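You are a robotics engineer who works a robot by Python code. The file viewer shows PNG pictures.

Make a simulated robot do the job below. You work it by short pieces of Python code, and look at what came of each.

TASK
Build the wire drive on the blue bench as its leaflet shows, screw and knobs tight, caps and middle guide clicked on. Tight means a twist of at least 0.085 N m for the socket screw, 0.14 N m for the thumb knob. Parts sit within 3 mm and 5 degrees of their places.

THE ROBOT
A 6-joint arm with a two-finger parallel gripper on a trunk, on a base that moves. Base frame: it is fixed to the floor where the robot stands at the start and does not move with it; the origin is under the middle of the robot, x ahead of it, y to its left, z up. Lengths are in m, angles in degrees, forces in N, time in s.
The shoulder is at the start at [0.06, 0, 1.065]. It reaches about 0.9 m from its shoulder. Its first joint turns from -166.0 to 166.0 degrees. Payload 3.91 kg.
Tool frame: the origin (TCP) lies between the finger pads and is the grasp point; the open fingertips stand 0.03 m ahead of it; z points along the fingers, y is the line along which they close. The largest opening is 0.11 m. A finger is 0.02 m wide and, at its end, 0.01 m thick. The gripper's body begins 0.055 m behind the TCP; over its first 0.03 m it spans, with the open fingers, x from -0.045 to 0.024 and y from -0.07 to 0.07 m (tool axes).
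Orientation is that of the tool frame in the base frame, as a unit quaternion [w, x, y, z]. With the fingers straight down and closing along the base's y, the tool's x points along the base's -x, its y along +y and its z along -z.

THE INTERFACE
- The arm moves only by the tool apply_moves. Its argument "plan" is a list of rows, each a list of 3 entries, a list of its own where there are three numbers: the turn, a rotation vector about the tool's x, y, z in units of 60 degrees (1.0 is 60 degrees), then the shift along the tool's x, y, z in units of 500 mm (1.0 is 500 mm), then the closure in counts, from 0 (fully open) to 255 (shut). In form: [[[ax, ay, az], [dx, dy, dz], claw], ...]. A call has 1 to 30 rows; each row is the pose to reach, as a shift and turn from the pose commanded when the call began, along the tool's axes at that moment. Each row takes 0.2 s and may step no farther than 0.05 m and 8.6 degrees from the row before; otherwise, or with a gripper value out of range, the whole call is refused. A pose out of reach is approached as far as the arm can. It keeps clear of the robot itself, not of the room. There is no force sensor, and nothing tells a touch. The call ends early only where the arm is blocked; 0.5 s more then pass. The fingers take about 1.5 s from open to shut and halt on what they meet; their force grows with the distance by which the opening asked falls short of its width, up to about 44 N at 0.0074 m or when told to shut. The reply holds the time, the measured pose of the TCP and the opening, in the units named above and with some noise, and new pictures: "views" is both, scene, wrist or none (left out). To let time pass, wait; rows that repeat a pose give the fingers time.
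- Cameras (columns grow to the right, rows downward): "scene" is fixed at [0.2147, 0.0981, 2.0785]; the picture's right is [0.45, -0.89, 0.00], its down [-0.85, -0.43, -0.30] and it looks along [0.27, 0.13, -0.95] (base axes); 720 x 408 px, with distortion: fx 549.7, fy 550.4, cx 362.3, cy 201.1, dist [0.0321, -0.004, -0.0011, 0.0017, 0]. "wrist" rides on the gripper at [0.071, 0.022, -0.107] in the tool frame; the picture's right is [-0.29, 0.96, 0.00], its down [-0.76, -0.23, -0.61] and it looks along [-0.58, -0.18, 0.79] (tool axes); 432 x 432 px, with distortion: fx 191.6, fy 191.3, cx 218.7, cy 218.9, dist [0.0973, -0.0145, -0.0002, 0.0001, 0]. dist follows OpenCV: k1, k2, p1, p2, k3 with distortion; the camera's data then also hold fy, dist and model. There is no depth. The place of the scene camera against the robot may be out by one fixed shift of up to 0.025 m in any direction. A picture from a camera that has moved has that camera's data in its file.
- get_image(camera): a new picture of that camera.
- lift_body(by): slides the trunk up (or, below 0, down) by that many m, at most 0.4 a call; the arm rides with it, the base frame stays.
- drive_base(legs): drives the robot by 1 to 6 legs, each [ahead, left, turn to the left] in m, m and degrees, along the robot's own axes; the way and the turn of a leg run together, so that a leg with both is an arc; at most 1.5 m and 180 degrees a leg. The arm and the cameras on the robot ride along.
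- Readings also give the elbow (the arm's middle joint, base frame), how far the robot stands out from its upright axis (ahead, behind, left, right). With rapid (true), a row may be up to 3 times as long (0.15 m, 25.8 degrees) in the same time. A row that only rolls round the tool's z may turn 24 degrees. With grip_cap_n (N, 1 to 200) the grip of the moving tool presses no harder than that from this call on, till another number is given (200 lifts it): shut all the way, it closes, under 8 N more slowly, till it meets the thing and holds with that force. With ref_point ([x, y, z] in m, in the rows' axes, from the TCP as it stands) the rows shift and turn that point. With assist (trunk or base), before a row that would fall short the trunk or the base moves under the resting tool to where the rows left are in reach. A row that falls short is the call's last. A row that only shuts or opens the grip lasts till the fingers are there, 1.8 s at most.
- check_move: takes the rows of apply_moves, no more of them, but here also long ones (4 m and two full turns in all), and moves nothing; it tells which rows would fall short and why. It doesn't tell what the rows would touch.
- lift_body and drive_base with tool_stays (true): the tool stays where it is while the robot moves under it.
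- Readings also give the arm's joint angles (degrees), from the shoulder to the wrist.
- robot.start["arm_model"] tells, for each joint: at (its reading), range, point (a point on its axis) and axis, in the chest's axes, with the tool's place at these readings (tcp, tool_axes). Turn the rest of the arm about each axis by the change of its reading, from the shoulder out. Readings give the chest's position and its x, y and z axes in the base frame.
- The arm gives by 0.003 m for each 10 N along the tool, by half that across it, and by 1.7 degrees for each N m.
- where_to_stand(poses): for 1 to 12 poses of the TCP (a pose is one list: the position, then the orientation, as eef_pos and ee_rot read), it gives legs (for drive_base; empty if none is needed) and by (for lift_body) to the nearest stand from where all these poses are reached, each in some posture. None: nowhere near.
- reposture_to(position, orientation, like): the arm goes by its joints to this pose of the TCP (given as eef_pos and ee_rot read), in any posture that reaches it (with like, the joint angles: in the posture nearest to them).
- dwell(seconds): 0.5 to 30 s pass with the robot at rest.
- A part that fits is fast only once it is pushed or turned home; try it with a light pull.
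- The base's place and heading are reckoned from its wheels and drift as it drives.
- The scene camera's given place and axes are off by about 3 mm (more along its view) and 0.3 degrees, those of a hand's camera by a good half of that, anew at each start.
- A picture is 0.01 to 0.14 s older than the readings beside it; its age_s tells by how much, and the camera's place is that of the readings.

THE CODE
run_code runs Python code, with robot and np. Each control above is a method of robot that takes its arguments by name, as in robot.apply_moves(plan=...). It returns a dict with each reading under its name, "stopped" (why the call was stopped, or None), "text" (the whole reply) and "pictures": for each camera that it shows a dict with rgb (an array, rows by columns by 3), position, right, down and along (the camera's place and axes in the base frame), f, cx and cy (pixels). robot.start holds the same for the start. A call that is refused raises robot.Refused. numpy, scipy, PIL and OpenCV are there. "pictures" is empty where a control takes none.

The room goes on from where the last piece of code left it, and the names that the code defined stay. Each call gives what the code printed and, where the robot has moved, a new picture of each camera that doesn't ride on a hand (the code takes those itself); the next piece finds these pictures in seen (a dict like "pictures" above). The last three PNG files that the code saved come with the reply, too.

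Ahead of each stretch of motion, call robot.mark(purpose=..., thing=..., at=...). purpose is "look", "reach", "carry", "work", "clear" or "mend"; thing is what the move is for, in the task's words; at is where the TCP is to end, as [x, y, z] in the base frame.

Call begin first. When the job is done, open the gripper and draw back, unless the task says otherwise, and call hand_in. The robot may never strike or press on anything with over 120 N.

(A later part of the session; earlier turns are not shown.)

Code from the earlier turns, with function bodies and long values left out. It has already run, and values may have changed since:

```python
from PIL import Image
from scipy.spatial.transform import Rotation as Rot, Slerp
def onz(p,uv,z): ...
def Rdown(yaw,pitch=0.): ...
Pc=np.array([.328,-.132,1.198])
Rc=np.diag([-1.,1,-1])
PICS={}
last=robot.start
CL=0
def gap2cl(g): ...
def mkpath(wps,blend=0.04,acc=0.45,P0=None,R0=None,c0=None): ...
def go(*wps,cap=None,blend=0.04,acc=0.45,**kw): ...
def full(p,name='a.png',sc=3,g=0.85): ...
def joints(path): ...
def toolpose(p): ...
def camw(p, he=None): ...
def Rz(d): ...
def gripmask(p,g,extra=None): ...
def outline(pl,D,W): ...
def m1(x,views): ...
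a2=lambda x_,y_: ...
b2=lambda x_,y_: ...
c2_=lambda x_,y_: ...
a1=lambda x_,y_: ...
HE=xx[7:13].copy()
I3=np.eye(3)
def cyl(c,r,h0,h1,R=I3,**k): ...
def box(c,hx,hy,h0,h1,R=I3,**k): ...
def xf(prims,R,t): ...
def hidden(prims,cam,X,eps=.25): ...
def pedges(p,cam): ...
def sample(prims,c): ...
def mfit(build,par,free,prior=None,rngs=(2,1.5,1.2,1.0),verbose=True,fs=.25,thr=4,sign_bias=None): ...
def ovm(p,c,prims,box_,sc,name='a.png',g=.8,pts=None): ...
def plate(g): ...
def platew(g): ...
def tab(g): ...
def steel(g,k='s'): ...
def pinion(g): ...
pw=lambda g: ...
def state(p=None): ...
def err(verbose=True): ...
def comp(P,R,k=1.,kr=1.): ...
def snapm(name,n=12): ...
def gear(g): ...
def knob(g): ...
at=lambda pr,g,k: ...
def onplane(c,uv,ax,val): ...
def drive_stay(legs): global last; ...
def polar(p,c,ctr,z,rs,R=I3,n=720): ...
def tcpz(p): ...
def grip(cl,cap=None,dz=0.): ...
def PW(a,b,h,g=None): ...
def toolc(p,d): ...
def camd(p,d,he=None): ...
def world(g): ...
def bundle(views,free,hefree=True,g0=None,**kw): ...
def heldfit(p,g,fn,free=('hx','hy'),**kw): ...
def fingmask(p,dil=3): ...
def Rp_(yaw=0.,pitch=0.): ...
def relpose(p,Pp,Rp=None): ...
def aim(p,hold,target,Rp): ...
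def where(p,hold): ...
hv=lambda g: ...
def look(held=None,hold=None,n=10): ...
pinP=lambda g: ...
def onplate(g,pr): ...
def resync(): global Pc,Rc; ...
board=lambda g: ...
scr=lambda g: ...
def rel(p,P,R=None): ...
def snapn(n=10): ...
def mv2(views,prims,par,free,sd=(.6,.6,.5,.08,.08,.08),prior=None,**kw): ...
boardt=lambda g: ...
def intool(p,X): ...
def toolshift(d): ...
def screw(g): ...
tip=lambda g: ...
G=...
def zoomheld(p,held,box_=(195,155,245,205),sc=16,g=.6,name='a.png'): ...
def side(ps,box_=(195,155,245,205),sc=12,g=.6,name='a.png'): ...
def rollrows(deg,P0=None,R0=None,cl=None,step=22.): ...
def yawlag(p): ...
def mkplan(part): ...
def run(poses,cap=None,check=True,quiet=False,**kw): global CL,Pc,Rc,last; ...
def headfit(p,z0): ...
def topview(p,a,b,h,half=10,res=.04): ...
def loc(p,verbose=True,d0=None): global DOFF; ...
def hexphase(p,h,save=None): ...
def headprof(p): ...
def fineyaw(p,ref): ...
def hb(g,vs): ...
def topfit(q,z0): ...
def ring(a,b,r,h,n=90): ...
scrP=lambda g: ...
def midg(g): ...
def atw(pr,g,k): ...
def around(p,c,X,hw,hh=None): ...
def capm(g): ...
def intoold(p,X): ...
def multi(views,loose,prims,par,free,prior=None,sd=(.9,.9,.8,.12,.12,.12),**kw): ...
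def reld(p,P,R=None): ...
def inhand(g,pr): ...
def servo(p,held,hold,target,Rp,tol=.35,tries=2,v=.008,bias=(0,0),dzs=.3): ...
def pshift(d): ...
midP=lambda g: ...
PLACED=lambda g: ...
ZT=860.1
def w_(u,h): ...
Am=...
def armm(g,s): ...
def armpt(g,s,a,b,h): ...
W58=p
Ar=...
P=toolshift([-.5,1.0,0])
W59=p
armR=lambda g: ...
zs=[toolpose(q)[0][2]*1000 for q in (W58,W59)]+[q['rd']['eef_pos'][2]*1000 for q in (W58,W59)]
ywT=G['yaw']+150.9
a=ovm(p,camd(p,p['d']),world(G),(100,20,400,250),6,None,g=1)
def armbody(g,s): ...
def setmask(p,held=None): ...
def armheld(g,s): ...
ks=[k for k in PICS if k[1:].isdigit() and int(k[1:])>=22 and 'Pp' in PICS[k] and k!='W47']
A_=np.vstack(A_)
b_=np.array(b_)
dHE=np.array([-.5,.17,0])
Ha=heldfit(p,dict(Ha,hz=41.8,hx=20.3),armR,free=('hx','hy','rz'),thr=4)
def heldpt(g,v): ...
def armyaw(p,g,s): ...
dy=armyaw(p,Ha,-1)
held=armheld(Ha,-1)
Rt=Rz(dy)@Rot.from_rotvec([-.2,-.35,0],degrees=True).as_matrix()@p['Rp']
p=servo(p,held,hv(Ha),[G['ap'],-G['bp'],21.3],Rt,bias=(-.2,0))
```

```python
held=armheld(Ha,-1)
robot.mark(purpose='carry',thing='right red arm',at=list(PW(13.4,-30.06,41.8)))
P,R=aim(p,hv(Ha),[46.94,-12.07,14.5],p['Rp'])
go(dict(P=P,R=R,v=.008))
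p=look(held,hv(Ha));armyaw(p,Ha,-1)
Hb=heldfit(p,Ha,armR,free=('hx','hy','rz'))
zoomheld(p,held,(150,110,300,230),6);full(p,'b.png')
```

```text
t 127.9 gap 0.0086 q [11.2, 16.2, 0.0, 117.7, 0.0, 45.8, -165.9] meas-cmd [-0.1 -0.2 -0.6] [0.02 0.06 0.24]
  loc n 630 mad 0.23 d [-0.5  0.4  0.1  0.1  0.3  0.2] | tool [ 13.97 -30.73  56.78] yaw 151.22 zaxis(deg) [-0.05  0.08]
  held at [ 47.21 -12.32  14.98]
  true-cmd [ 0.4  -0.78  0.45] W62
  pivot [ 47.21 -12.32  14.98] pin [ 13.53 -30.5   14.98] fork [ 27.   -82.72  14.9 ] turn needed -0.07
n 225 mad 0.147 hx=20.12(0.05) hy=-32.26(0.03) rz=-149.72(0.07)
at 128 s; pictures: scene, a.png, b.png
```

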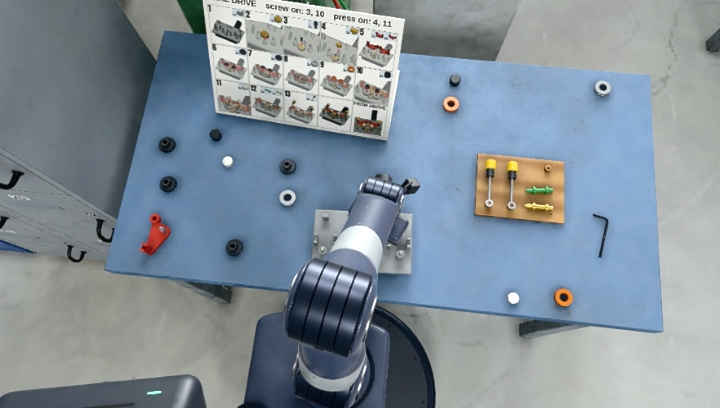

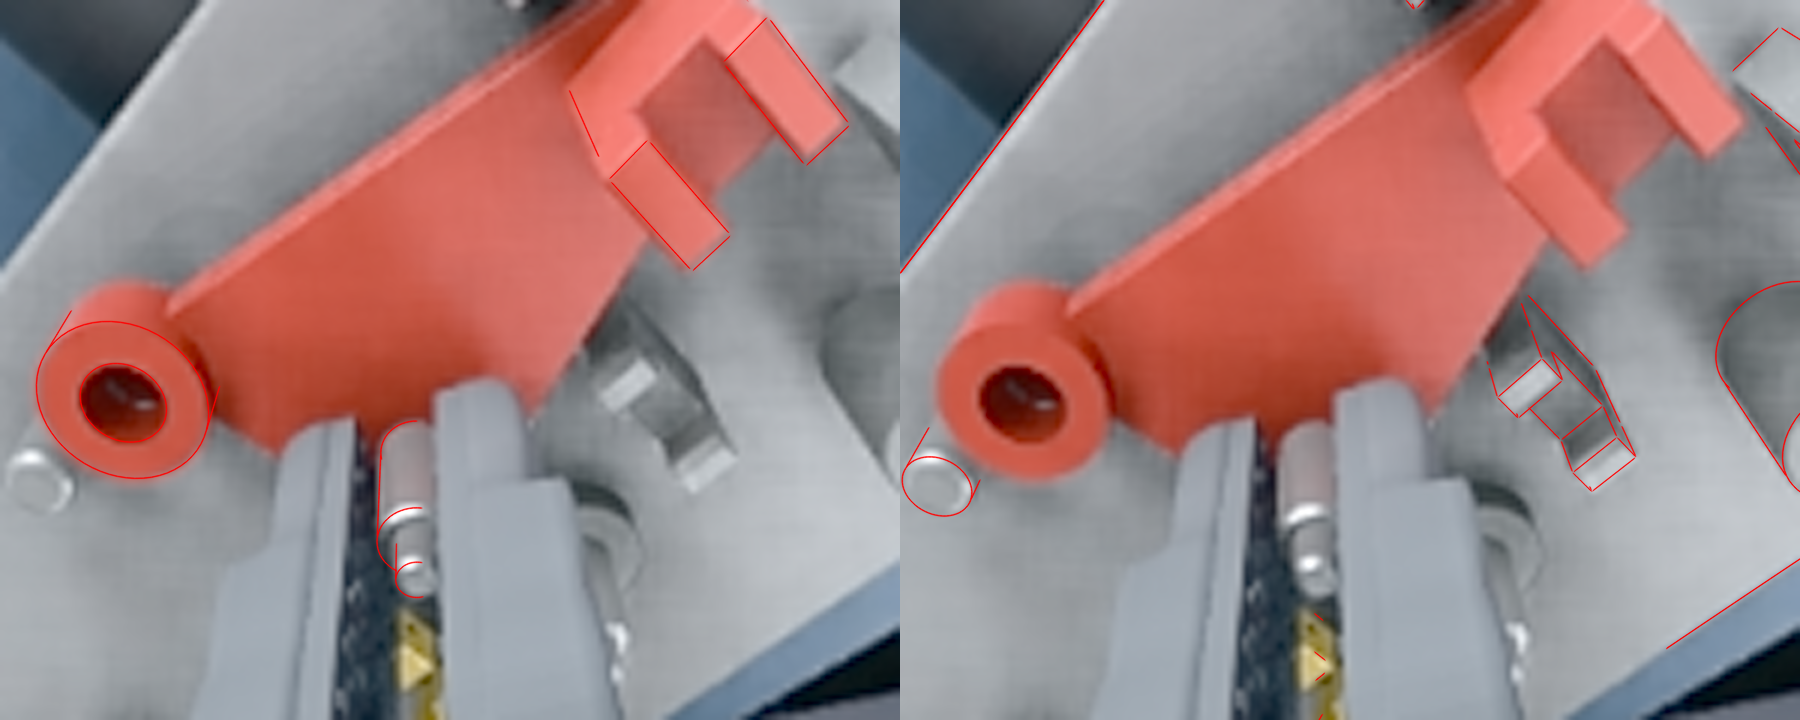

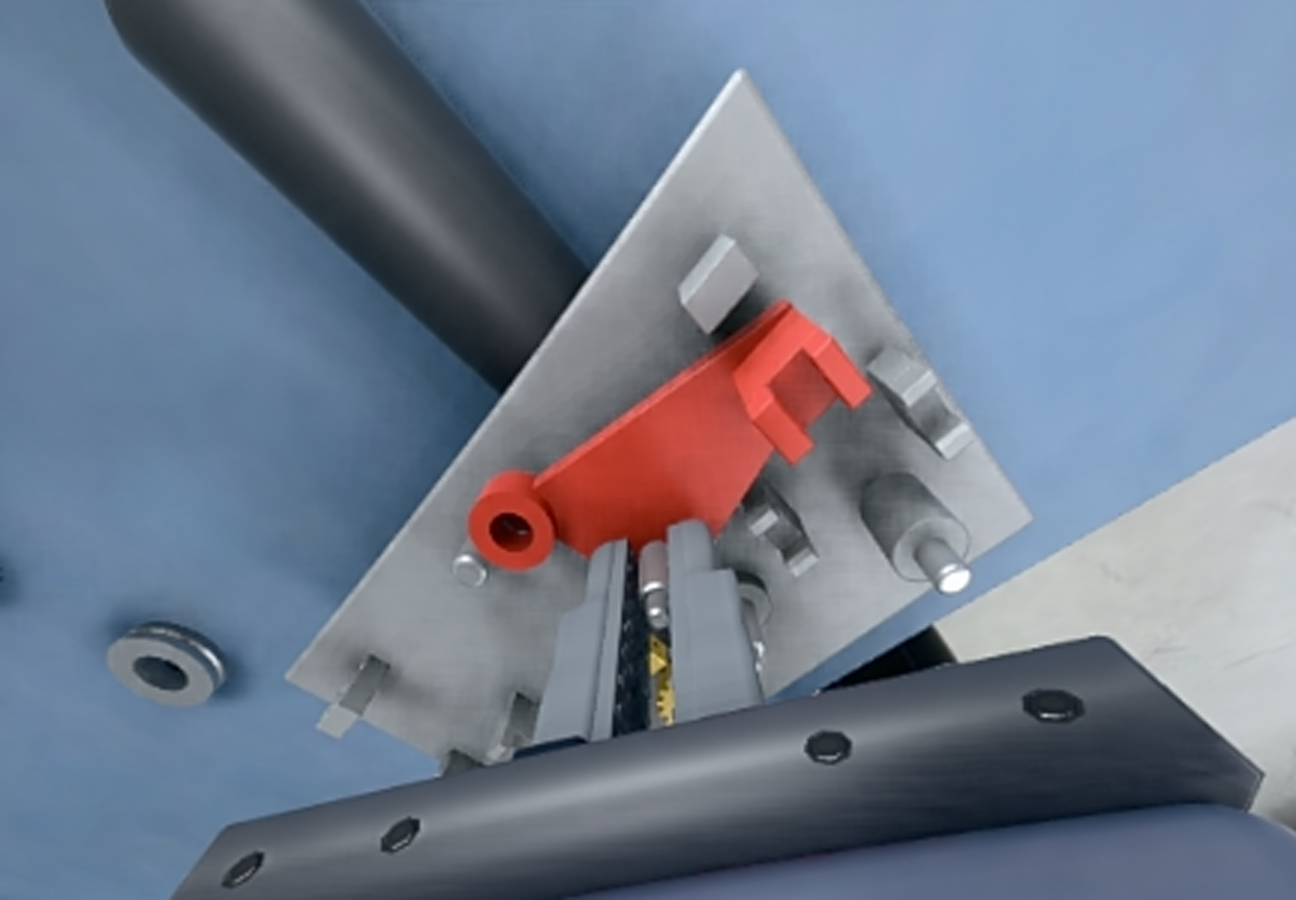

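```python
P,R=aim(p,hv(Ha),[47.0,-12.15,-0.4],p['Rp'])
go(dict(P=P,R=R,v=.012))
p=look(held,hv(Ha));armyaw(p,Ha,-1)
Hb=heldfit(p,Ha,armR,free=('hx','hy','hz','rz'))
zoomheld(p,held,(150,110,300,230),6);full(p,'b.png')
```

```text
t 128.7 gap 0.0086 q [11.4, 18.5, 0.0, 118.5, 0.1, 42.6, -166.1] meas-cmd [ 1.2 -0.8  0.4] [0.14 0.05 0.35]
  loc n 625 mad 0.25 d [-0.4 -1.  -1.  -0.1  0.4  0.2] | tool [ 14.65 -31.62  41.88] yaw 151.25 zaxis(deg) [-0.1   0.16]
  held at [ 47.85 -13.13   0.07]
  true-cmd [ 1.3  -1.84  0.93] W63
  pivot [ 47.85 -13.13   0.07] pin [ 14.17 -31.32   0.08] fork [ 27.67 -83.54  -0.09] turn needed -0.11
n 199 mad 0.152 hx=19.20(0.06) hy=-32.67(0.03) hz=41.71(0.12) rz=-148.36(0.07)
at 129 s; pictures: scene, a.png, b.png
```

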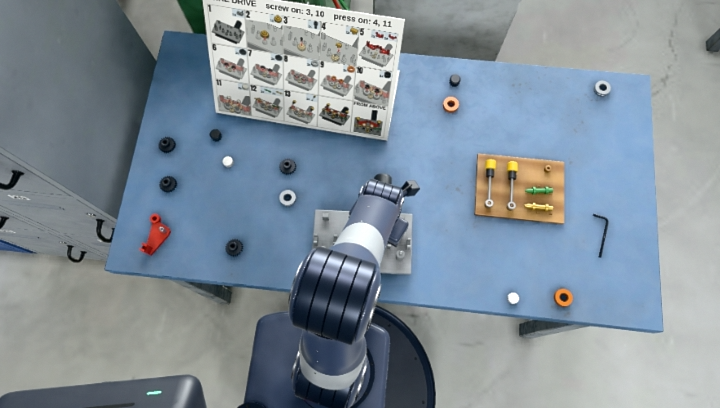

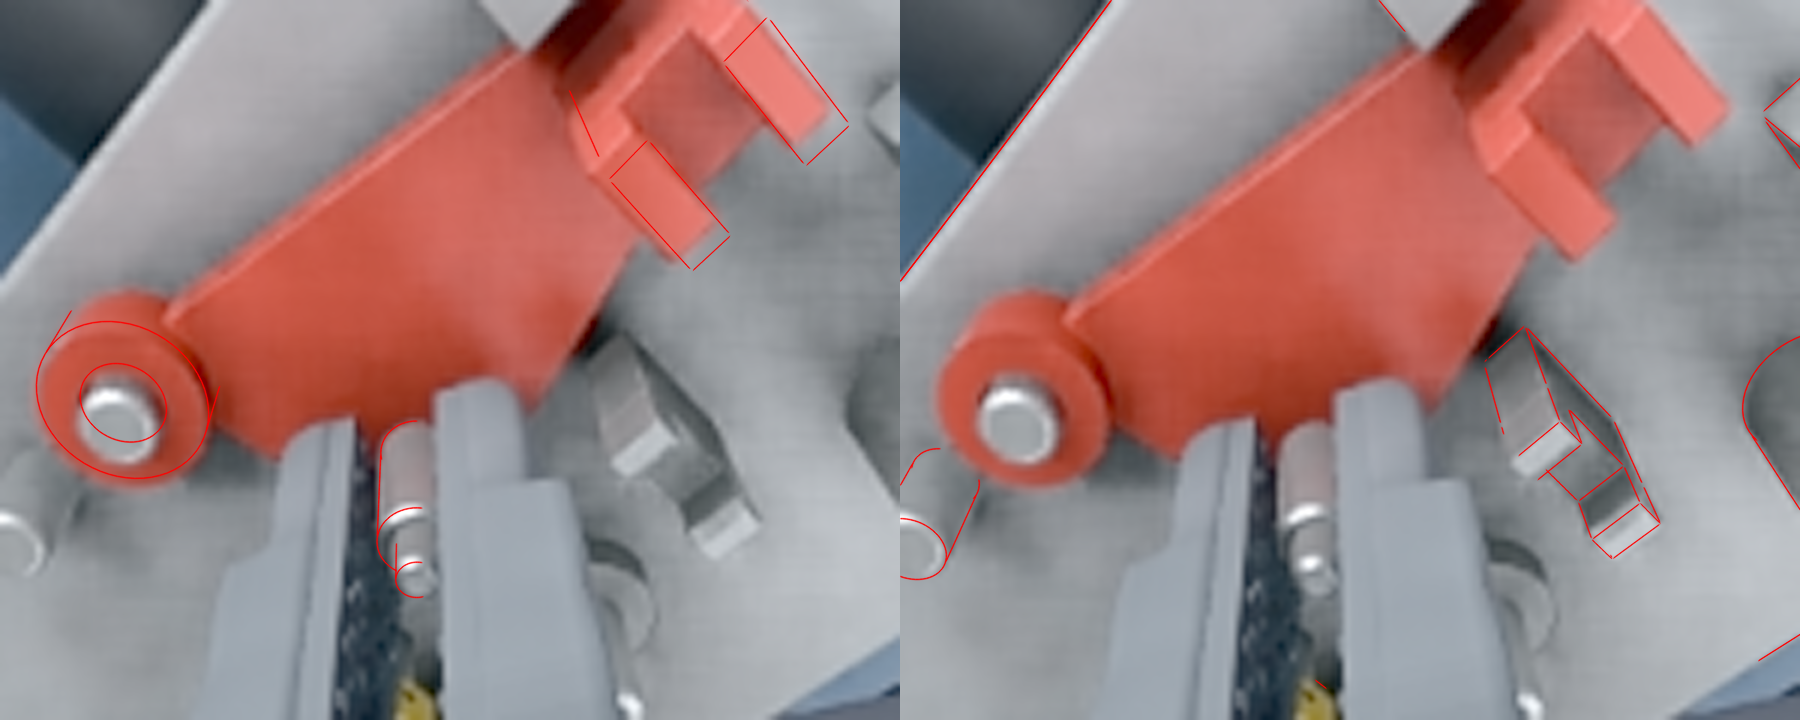

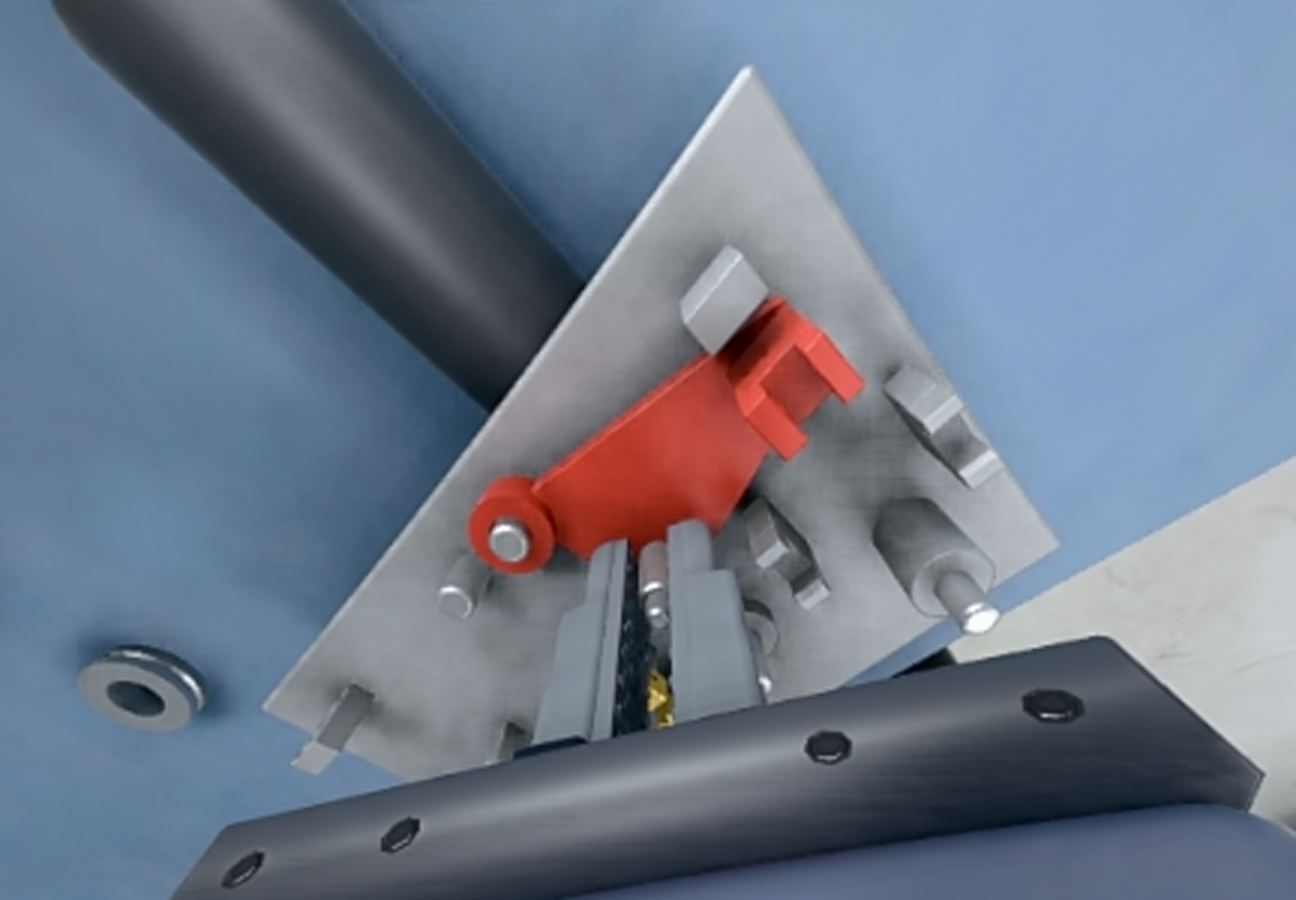

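```python
Ha2=Hb
pin_=where(p,heldpt(Hb,(Hb['Apa'],-Hb['Apb'],0)));print(pin_,where(p,hv(Hb)))
go(dict(P=pshift([13.4-pin_[0],-30.1-pin_[1],0.]),v=.008))
p=look(held,hv(Ha))
Hb=heldfit(p,Hb,armR,free=('hx','hy','hz','rz'));armyaw(p,Hb,-1)
zoomheld(p,armheld(Hb,-1),(150,110,300,230),6)
```

```text
[ 14.0425 -31.3339   0.1666] [ 47.1273 -12.0875   0.1639]
t 129.4 gap 0.0086 q [11.0, 18.5, 0.0, 118.7, -0.2, 42.3, -165.3] meas-cmd [ 1.7 -1.8  0.6] [ 0.02 -0.06 -0.11]
  loc n 644 mad 0.22 d [ 1.2  0.1 -1.   0.1  0.7  0.1] | tool [ 14.32 -30.77  40.75] yaw 150.98 zaxis(deg) [-0.25  0.21]
  held at [ 47.5  -12.41  -1.13]
  true-cmd [ 1.62 -2.23 -0.2 ] W64
n 219 mad 0.177 hx=19.16(0.06) hy=-32.72(0.03) hz=41.87(0.12) rz=-148.27(0.06)
  pivot [ 46.77 -11.31  -1.2 ] pin [ 13.62 -30.45  -1.12] fork [ 28.58 -82.26  -1.37] turn needed -1.72
at 129 s; pictures: scene, a.png
```

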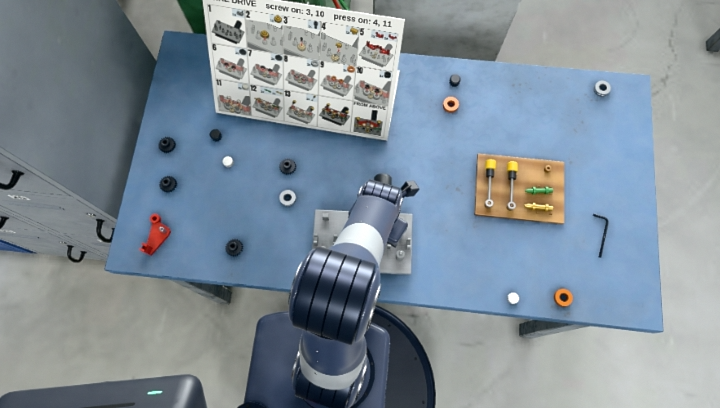

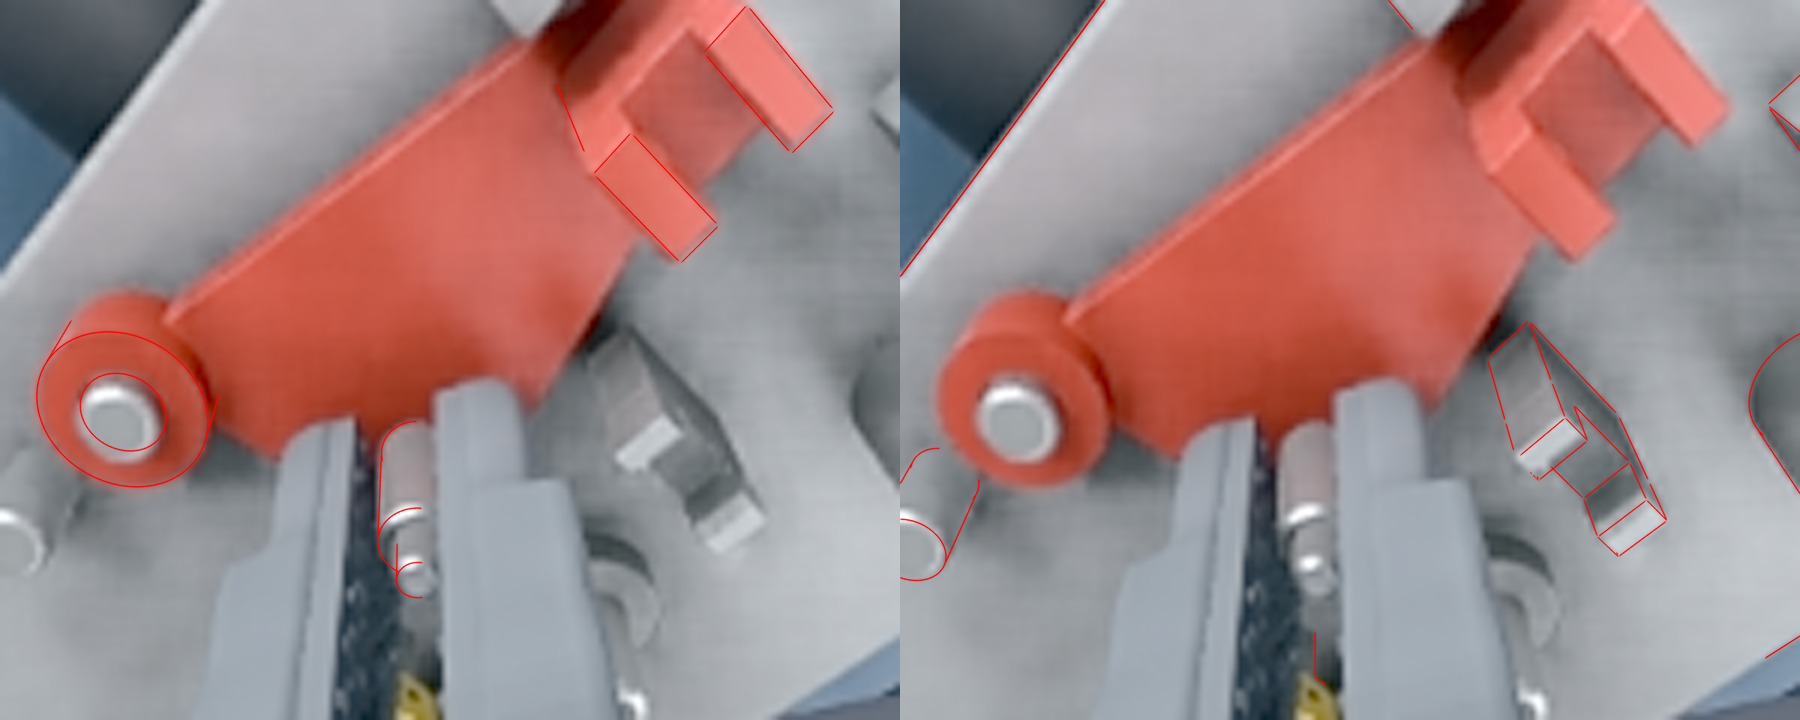

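```python
go(dict(P=pshift([-.2,.3,0.]),R=Rz(-1.6)@Rc,v=.008))
held=armheld(Hb,-1)
p=look(held,hv(Hb))
Hb=heldfit(p,Hb,armR,free=('hx','hy','hz','rz'));armyaw(p,Hb,-1)
zoomheld(p,armheld(Hb,-1),(150,110,300,230),6)
```

```text
t 130.1 gap 0.0086 q [11.0, 18.5, 0.0, 118.7, -0.3, 42.3, -163.9] meas-cmd [ 1.9 -1.7  0.6] [-0.09 -0.05  0.23]
  loc n 642 mad 0.21 d [-0.9  0.6 -2.   0.1  0.9  0.1] | tool [ 14.41 -30.51  40.52] yaw 149.75 zaxis(deg) [-0.35  0.26]
  held at [ 47.19 -11.72  -1.47]
  true-cmd [ 1.91 -2.27 -0.42] W65
n 216 mad 0.181 hx=19.13(0.06) hy=-32.71(0.03) hz=41.88(0.12) rz=-148.25(0.07)
  pivot [ 47.16 -11.7   -1.47] pin [ 13.62 -30.13  -1.35] fork [ 27.48 -82.25  -1.67] turn needed -0.51
at 130 s; pictures: scene, a.png
```

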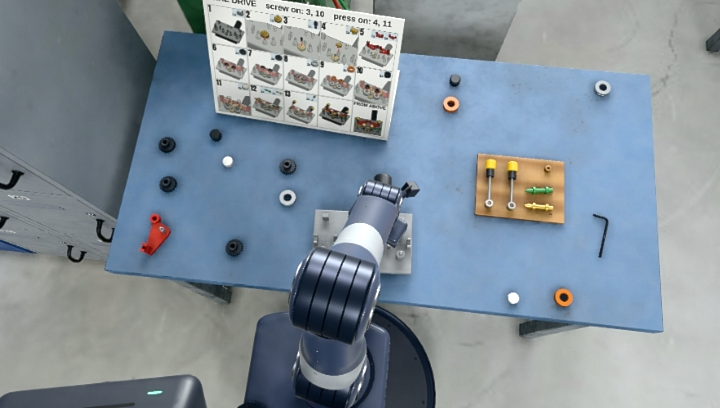

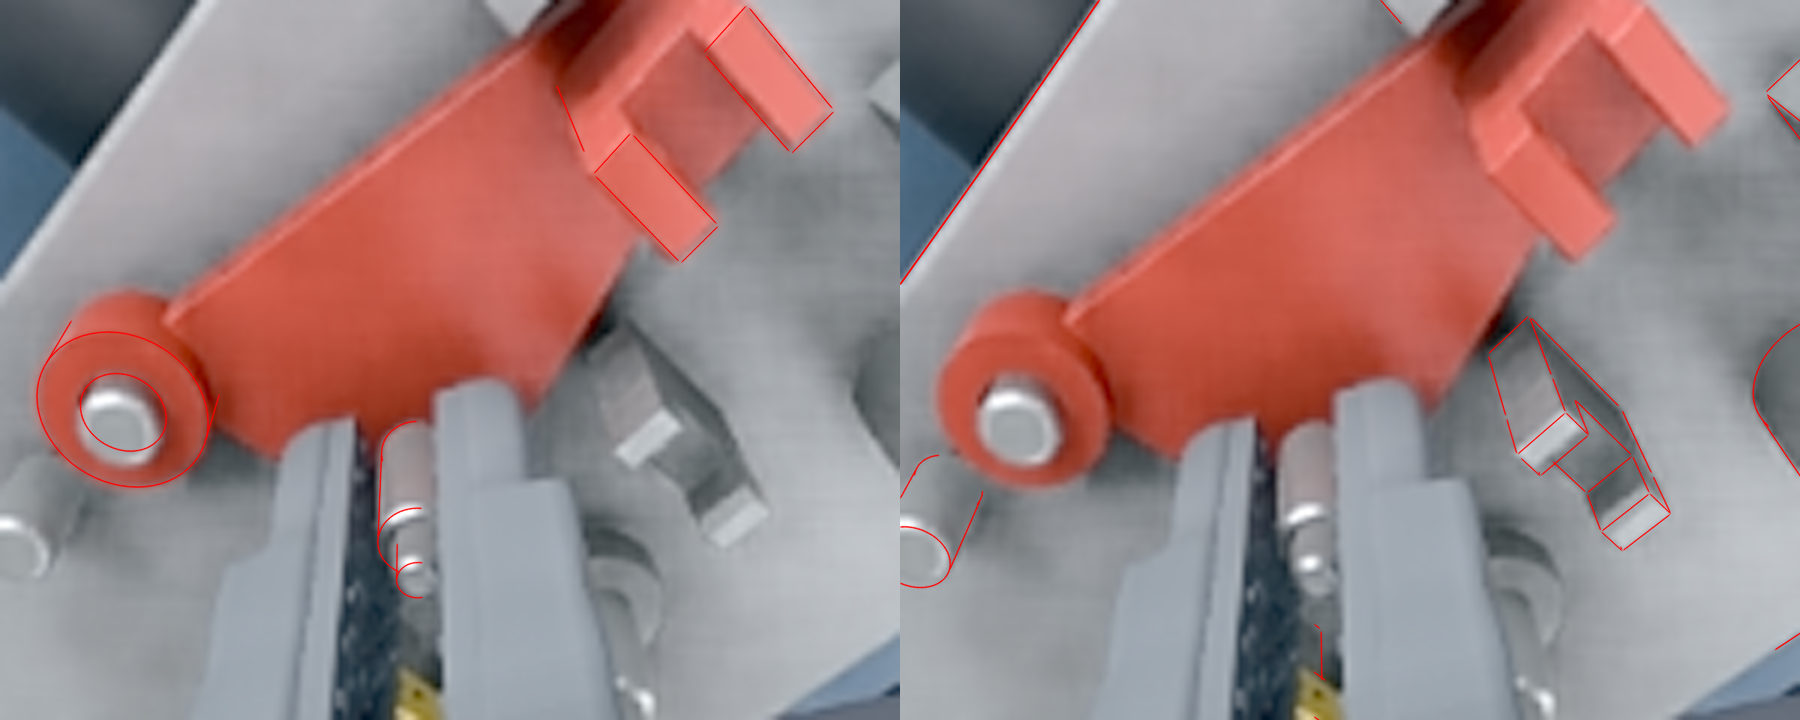

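```python
robot.mark(purpose='clear',thing='right red arm',at=list(Pc+[0,0,.06]))
run([(Pc,Rc,gap2cl(.020))],quiet=True)
go(dict(P=Pc+[0,0,.06],v=.03))
G.update({k:v for k,v in Am.items() if k[0]=='A'})
G.update(Ra=G['ap'],Rb=-G['bp'],Rh=0.,Rya=1.2)
armP=lambda g,k,s:xf(armm(g,s),Rz(g[k+'ya']),np.array([g[k+'a'],g[k+'b'],g[k+'h']]))
PL1=PLACED
PLACED=lambda g:PL1(g)+armP(g,'R',-1)
p=look()
G=mfit(lambda g:[(p,camd(p,p['d']),world(g))],G,['Ra','Rb','Rh','Rya'])
ovm(p,camd(p,p['d']),world(G),(130,60,330,230),7)
```

```text
t 132.0 gap 0.0198 q [10.8, 10.2, 0.0, 114.6, -0.2, 54.8, -163.8] meas-cmd [ 1.7 -0.5  0.8] [-0.09 -0.05  0.23]
  loc n 1110 mad 0.24 d [-0.6 -1.7 -0.7  0.2 -0.   0.1] | tool [ 14.46 -29.75 101.25] yaw 149.69 zaxis(deg) [ 0.47 -0.2 ]
  true-cmd [ 1.96 -1.51  0.31] W66
n 1104 mad 0.170 Ra=47.05(0.08) Rb=-11.71(0.06) Rh=-0.93(0.25) Rya=1.68(0.09)
at 132 s; pictures: scene, a.png
```

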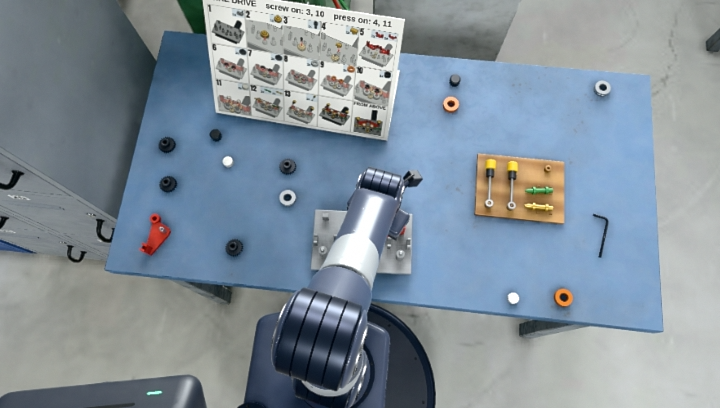

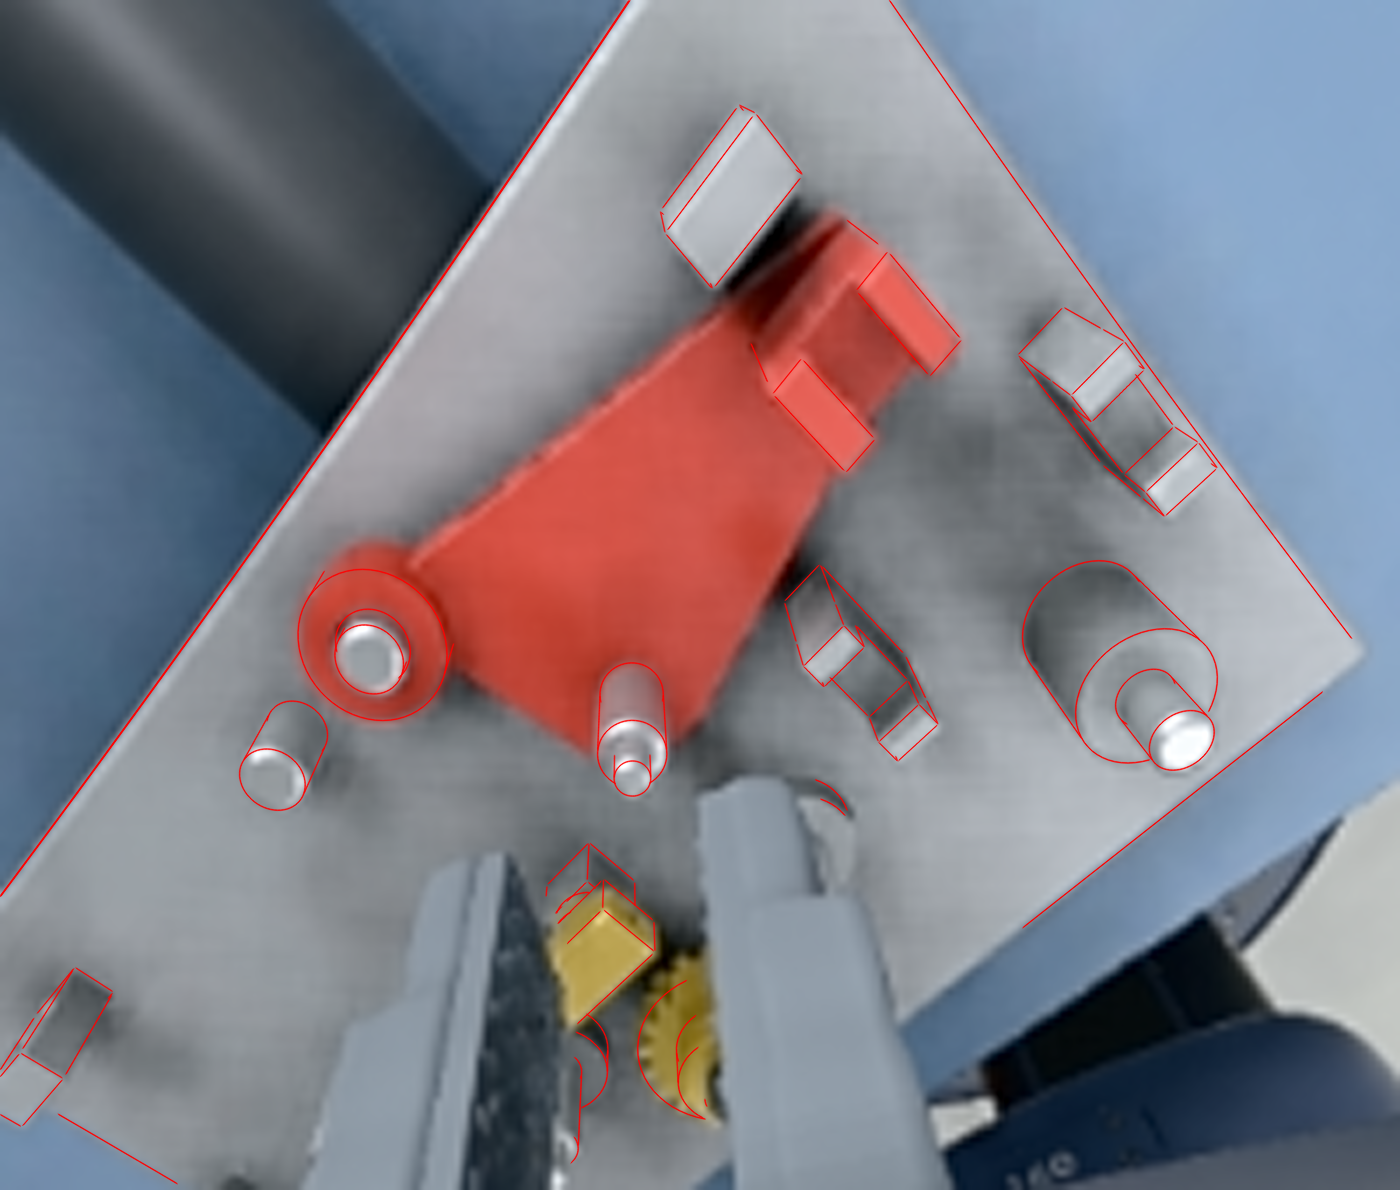

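```python
robot.mark(purpose='reach',thing='left red arm',at=[.289,.648,.902])
wp=[dict(P=Pc+[-.01,.05,.02],R=Rdown(150)),dict(P=[.37,.48,1.02],R=Rdown(45),cl=gap2cl(.03)),dict(P=[.292,.643,.975],R=Rdown(-59),cl=gap2cl(.034))]
path=mkpath(wp);J=joints(path);print(len(path),J.min(0).round(0),J.max(0).round(0))
run(path)
pA=snapn();full(pA)
```

```text
31 [ -58.    8.    0.   79.   -0.   55. -161.    0.] [ 10.  39.   0. 115.   0.  62. 138.   0.]
t 139.7 gap 0.0345 q [-58.0, 38.5, 0.0, 79.9, 0.1, 61.5, 137.3] meas-cmd [-1.1 -2.1  0.9] [0.   0.   0.08]
  W67 [290.9 641.9 975.8]
at 140 s; pictures: scene, a.png
```

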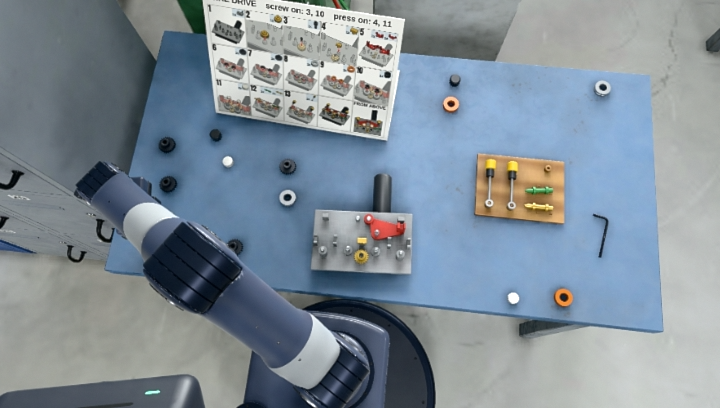

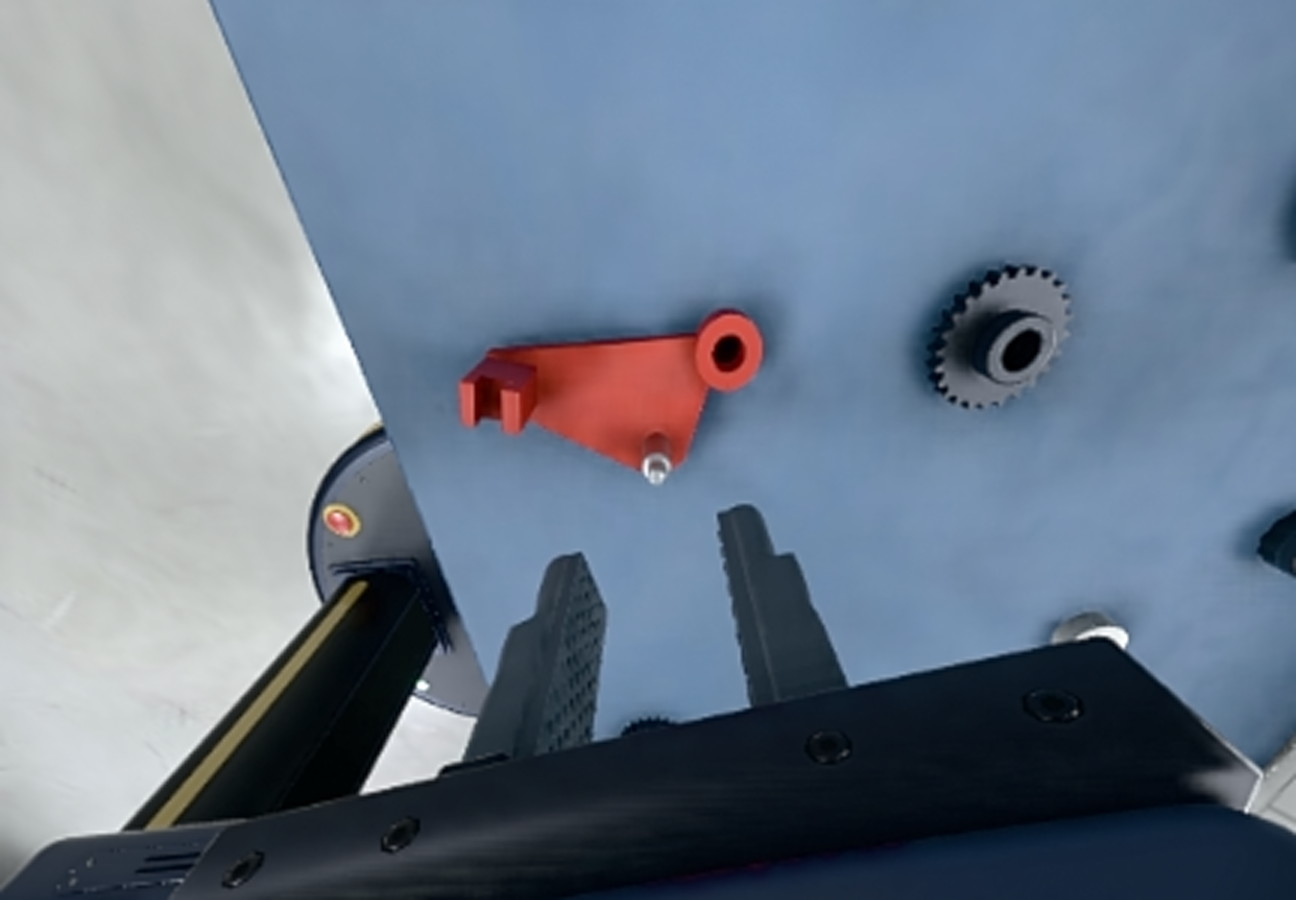

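```python
c=camw(pA);setmask(pA)
piv=onz(c,np.array([728,349])/3,(ZT+13.6)/1000) if ZT>10 else None
print(ZT)
ZTm=ZT if ZT>10 else ZT*1000
piv=onz(c,np.array([728,349])/3,(ZTm+13.6)/1000)*1000;pin_=onz(c,np.array([657,477])/3,(ZTm+37.5)/1000)*1000
ya=np.degrees(np.arctan2(*(pin_-piv)[1::-1])-np.arctan2(17.55,-34.0))
AL=dict(Am,ax=piv[0],ay=piv[1],ayaw=ya,zt=ZTm-0.9);print(piv,pin_,ya,np.linalg.norm((pin_-piv)[:2]))
armL=lambda g:armm(g,1)
AL=mfit(lambda g:[(pA,c,atw(armL(g),g,'a'))],AL,['ax','ay','ayaw','zt'],prior=dict(zt=1.5))
ovm(pA,c,atw(armL(AL),AL,'a'),(140,80,370,180),7)
print(armpt(AL,1,AL['Apa'],AL['Apb'],0))
```

```text
860.1
[304.2144 683.3605 873.7   ] [290.0272 646.8271 897.6   ] -263.9213141185048 39.19135159299589
n 283 mad 0.100 ax=304.42(0.05) ay=682.29(0.07) ayaw=-265.34(0.08) zt=858.79(0.26)
[289.699  646.9648 858.7854]
at 140 s; pictures: a.png
```

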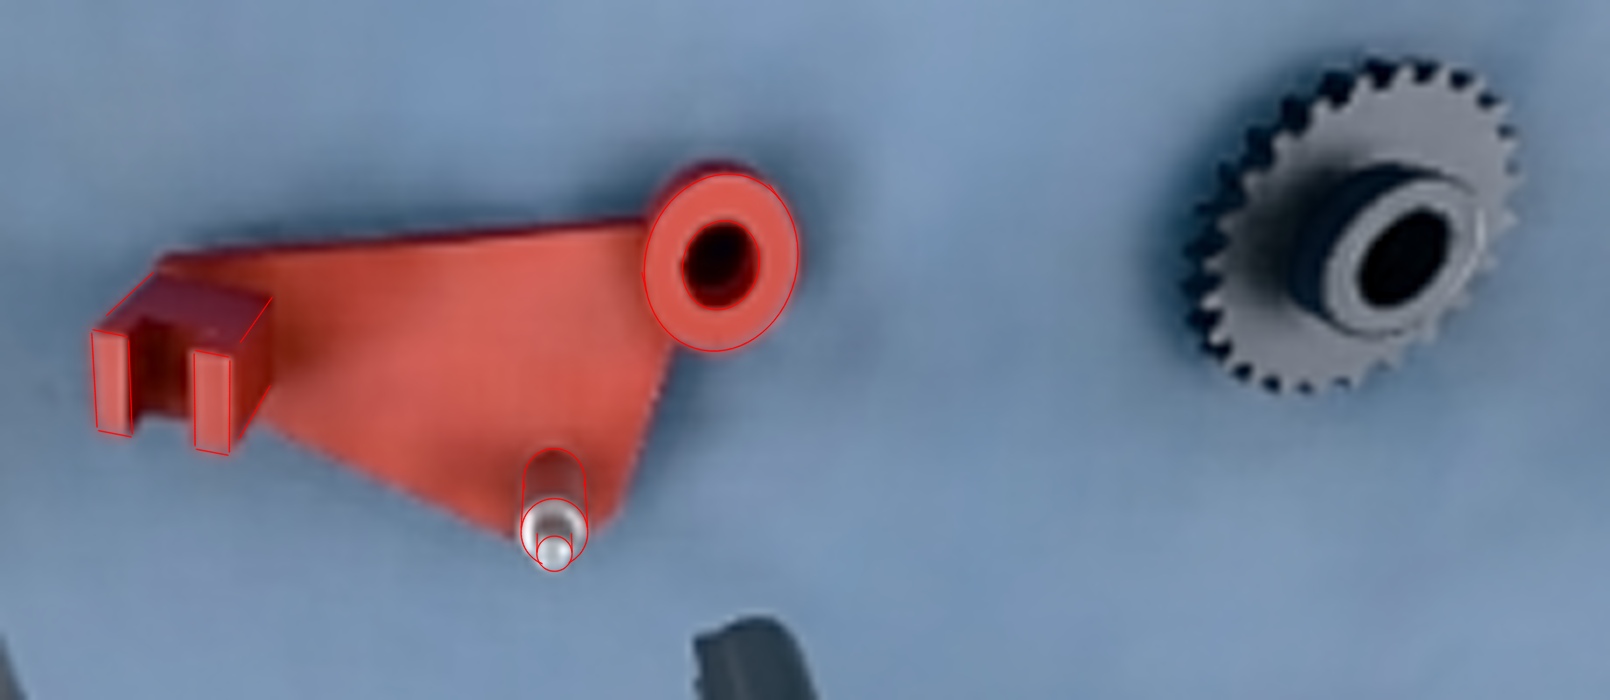

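```python
pin_=armpt(AL,1,AL['Apa'],AL['Apb'],0)/1000
Pg,Rg=rel(pA,[pin_[0],pin_[1],.9020],Rdown(AL['ayaw']-150))
go(dict(P=Pg+[0,0,.045],R=Rg,cl=gap2cl(.024),b=.015),dict(P=Pg,v=.025))
p=snapn();setmask(p);c=camw(p)
AL2=mfit(lambda g:[(p,c,atw(armL(g),g,'a'))],AL,['ax','ay','ayaw','zt'],prior=dict(zt=1.5),rngs=(4,3,2,1.5,1.2,1))
print(intool(p,armpt(AL2,1,AL['Apa'],AL['Apb'],0)))
ovm(p,c,atw(armL(AL2),AL2,'a'),(110,80,330,230),6)
```

```text
t 141.3 gap 0.0244 q [-58.3, 46.3, 0.0, 81.8, -0.1, 51.8, 134.1] meas-cmd [-1.8 -1.7  0.5] [-0.1   0.    0.43]
  W68 [289.5 646.5 902.2]
n 272 mad 0.128 ax=304.55(0.04) ay=682.55(0.05) ayaw=-265.28(0.06) zt=860.58(0.11)
[ 0.5124  0.5886 41.5919]
at 141 s; pictures: scene, a.png
```

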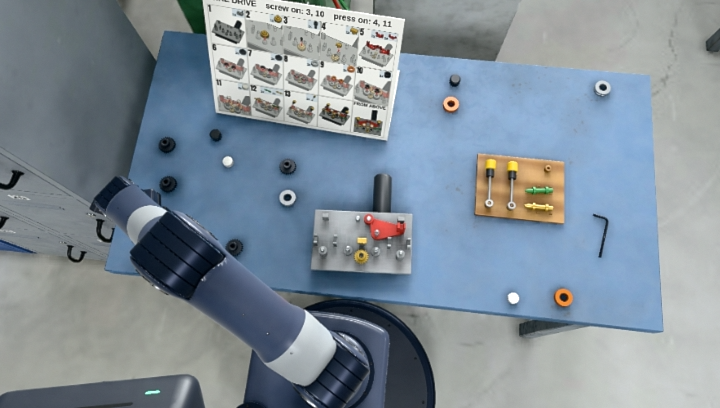

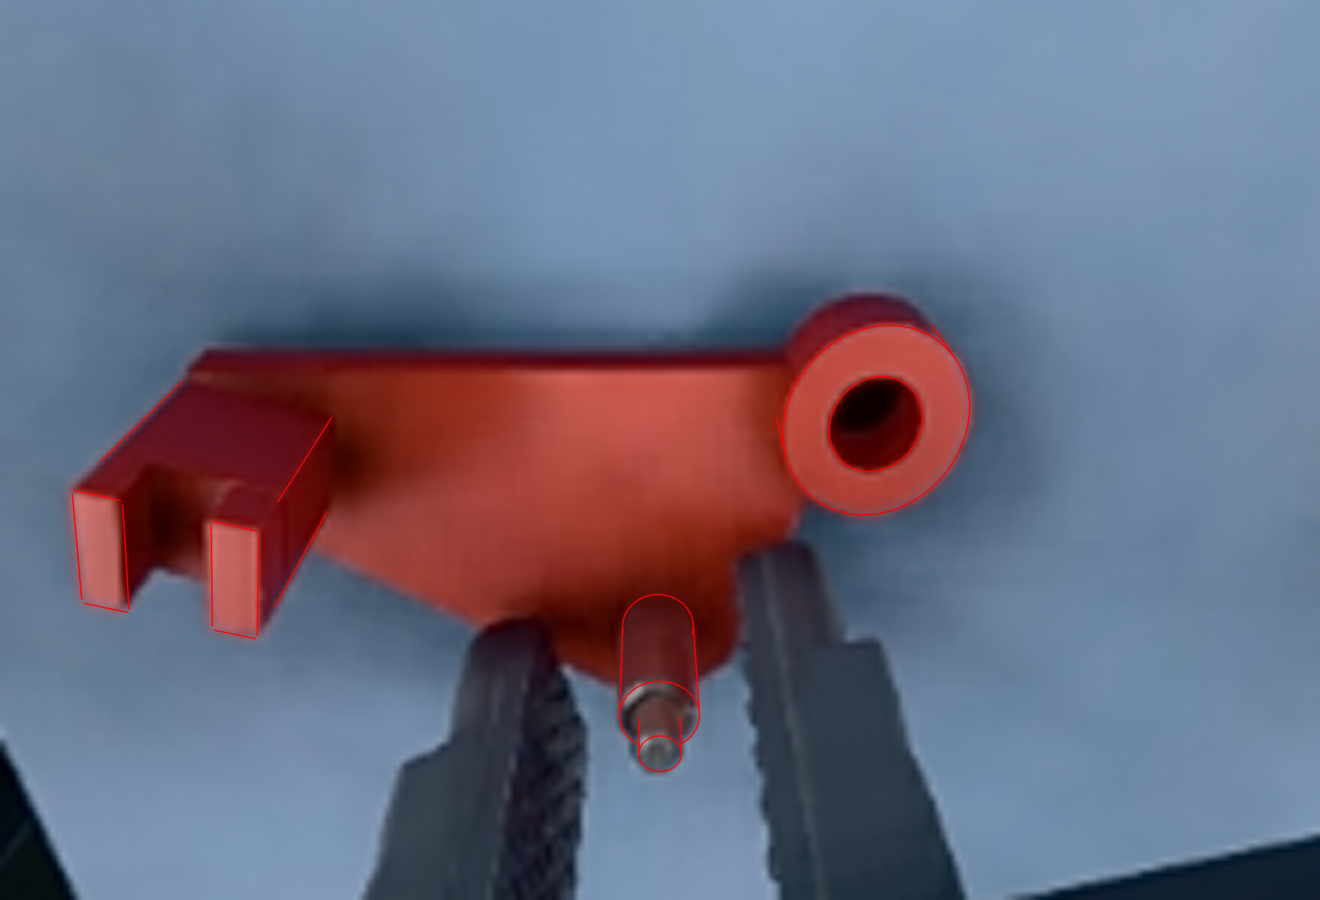

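```python
grip(255,cap=35)
p=snapn()
t_=intool(p,[AL2['ax'],AL2['ay'],ZTm])
HL=dict(Am,hx=t_[0],hy=t_[1],hz=41.7,rx=0.,ry=0.,rz=150.)
HL=heldfit(p,HL,armL,free=('hx','hy','hz','rz'),rngs=(4,3,2,1.5,1.2,1))
robot.mark(purpose='carry',thing='left red arm',at=list(PW(13.4,30.06,41.8)))
Rt=Rdown(G['yaw']-0.75-HL['rz']);tp=PW(G['ap'],G['bp'],30)-Rt@hv(HL)/1000
wp=[dict(P=Pc+[0,0,.10],v=.04),dict(P=tp+[-.01,.06,.06],R=Rdown(-115)),dict(P=tp+[0,0,.035],R=Rt,b=.02),dict(P=tp,v=.02)]
path=mkpath(wp);J=joints(path);print(len(path),J.min(0).round(0),J.max(0).round(0))
run(path)
held=armheld(HL,1);p=look(held,hv(HL))
HL=heldfit(p,HL,armL,free=('hx','hy','hz','rz'));armyaw(p,HL,1)
zoomheld(p,armheld(HL,1),(115,110,285,230),5);full(p,'b.png')
```

```text
t 143.1 gap 0.0091 q [-58.3, 46.3, 0.0, 81.7, -0.1, 52.0, 134.1] meas-cmd [-1.4 -1.9  0.5] [-0.1   0.    0.27]
  W69 [289.7 646.4 902.8]
n 224 mad 0.093 hx=21.67(0.05) hy=32.42(0.04) hz=42.03(0.11) rz=150.58(0.06)
15 [-58.   8.   0.  79.  -0.  49. 134.   0.] [ -0.  45.   0. 118.   0.  64. 149.   0.]
t 146.6 gap 0.0091 q [-0.6, 12.7, 0.0, 118.3, -0.2, 49.1, 148.4] meas-cmd [-0.7 -1.2 -0.7] [-0.15  0.05  0.  ]
  loc n 851 mad 0.31 d [-0.7  0.3 -0.7  0.1 -0.3  0.1] | tool [12.18 29.64 71.77] yaw -151.05 zaxis(deg) [ 0.26 -0.13]
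  held at [47.02 11.66 29.93]
  true-cmd [-0.2  -0.49 -0.26] W70
n 230 mad 0.177 hx=21.74(0.06) hy=32.45(0.04) hz=41.98(0.11) rz=150.53(0.07)
  pivot [47.09 11.67 29.99] pin [13.24 29.53 29.79] fork [26.22 81.88 29.73] turn needed -0.46
at 147 s; pictures: scene, a.png, b.png
```

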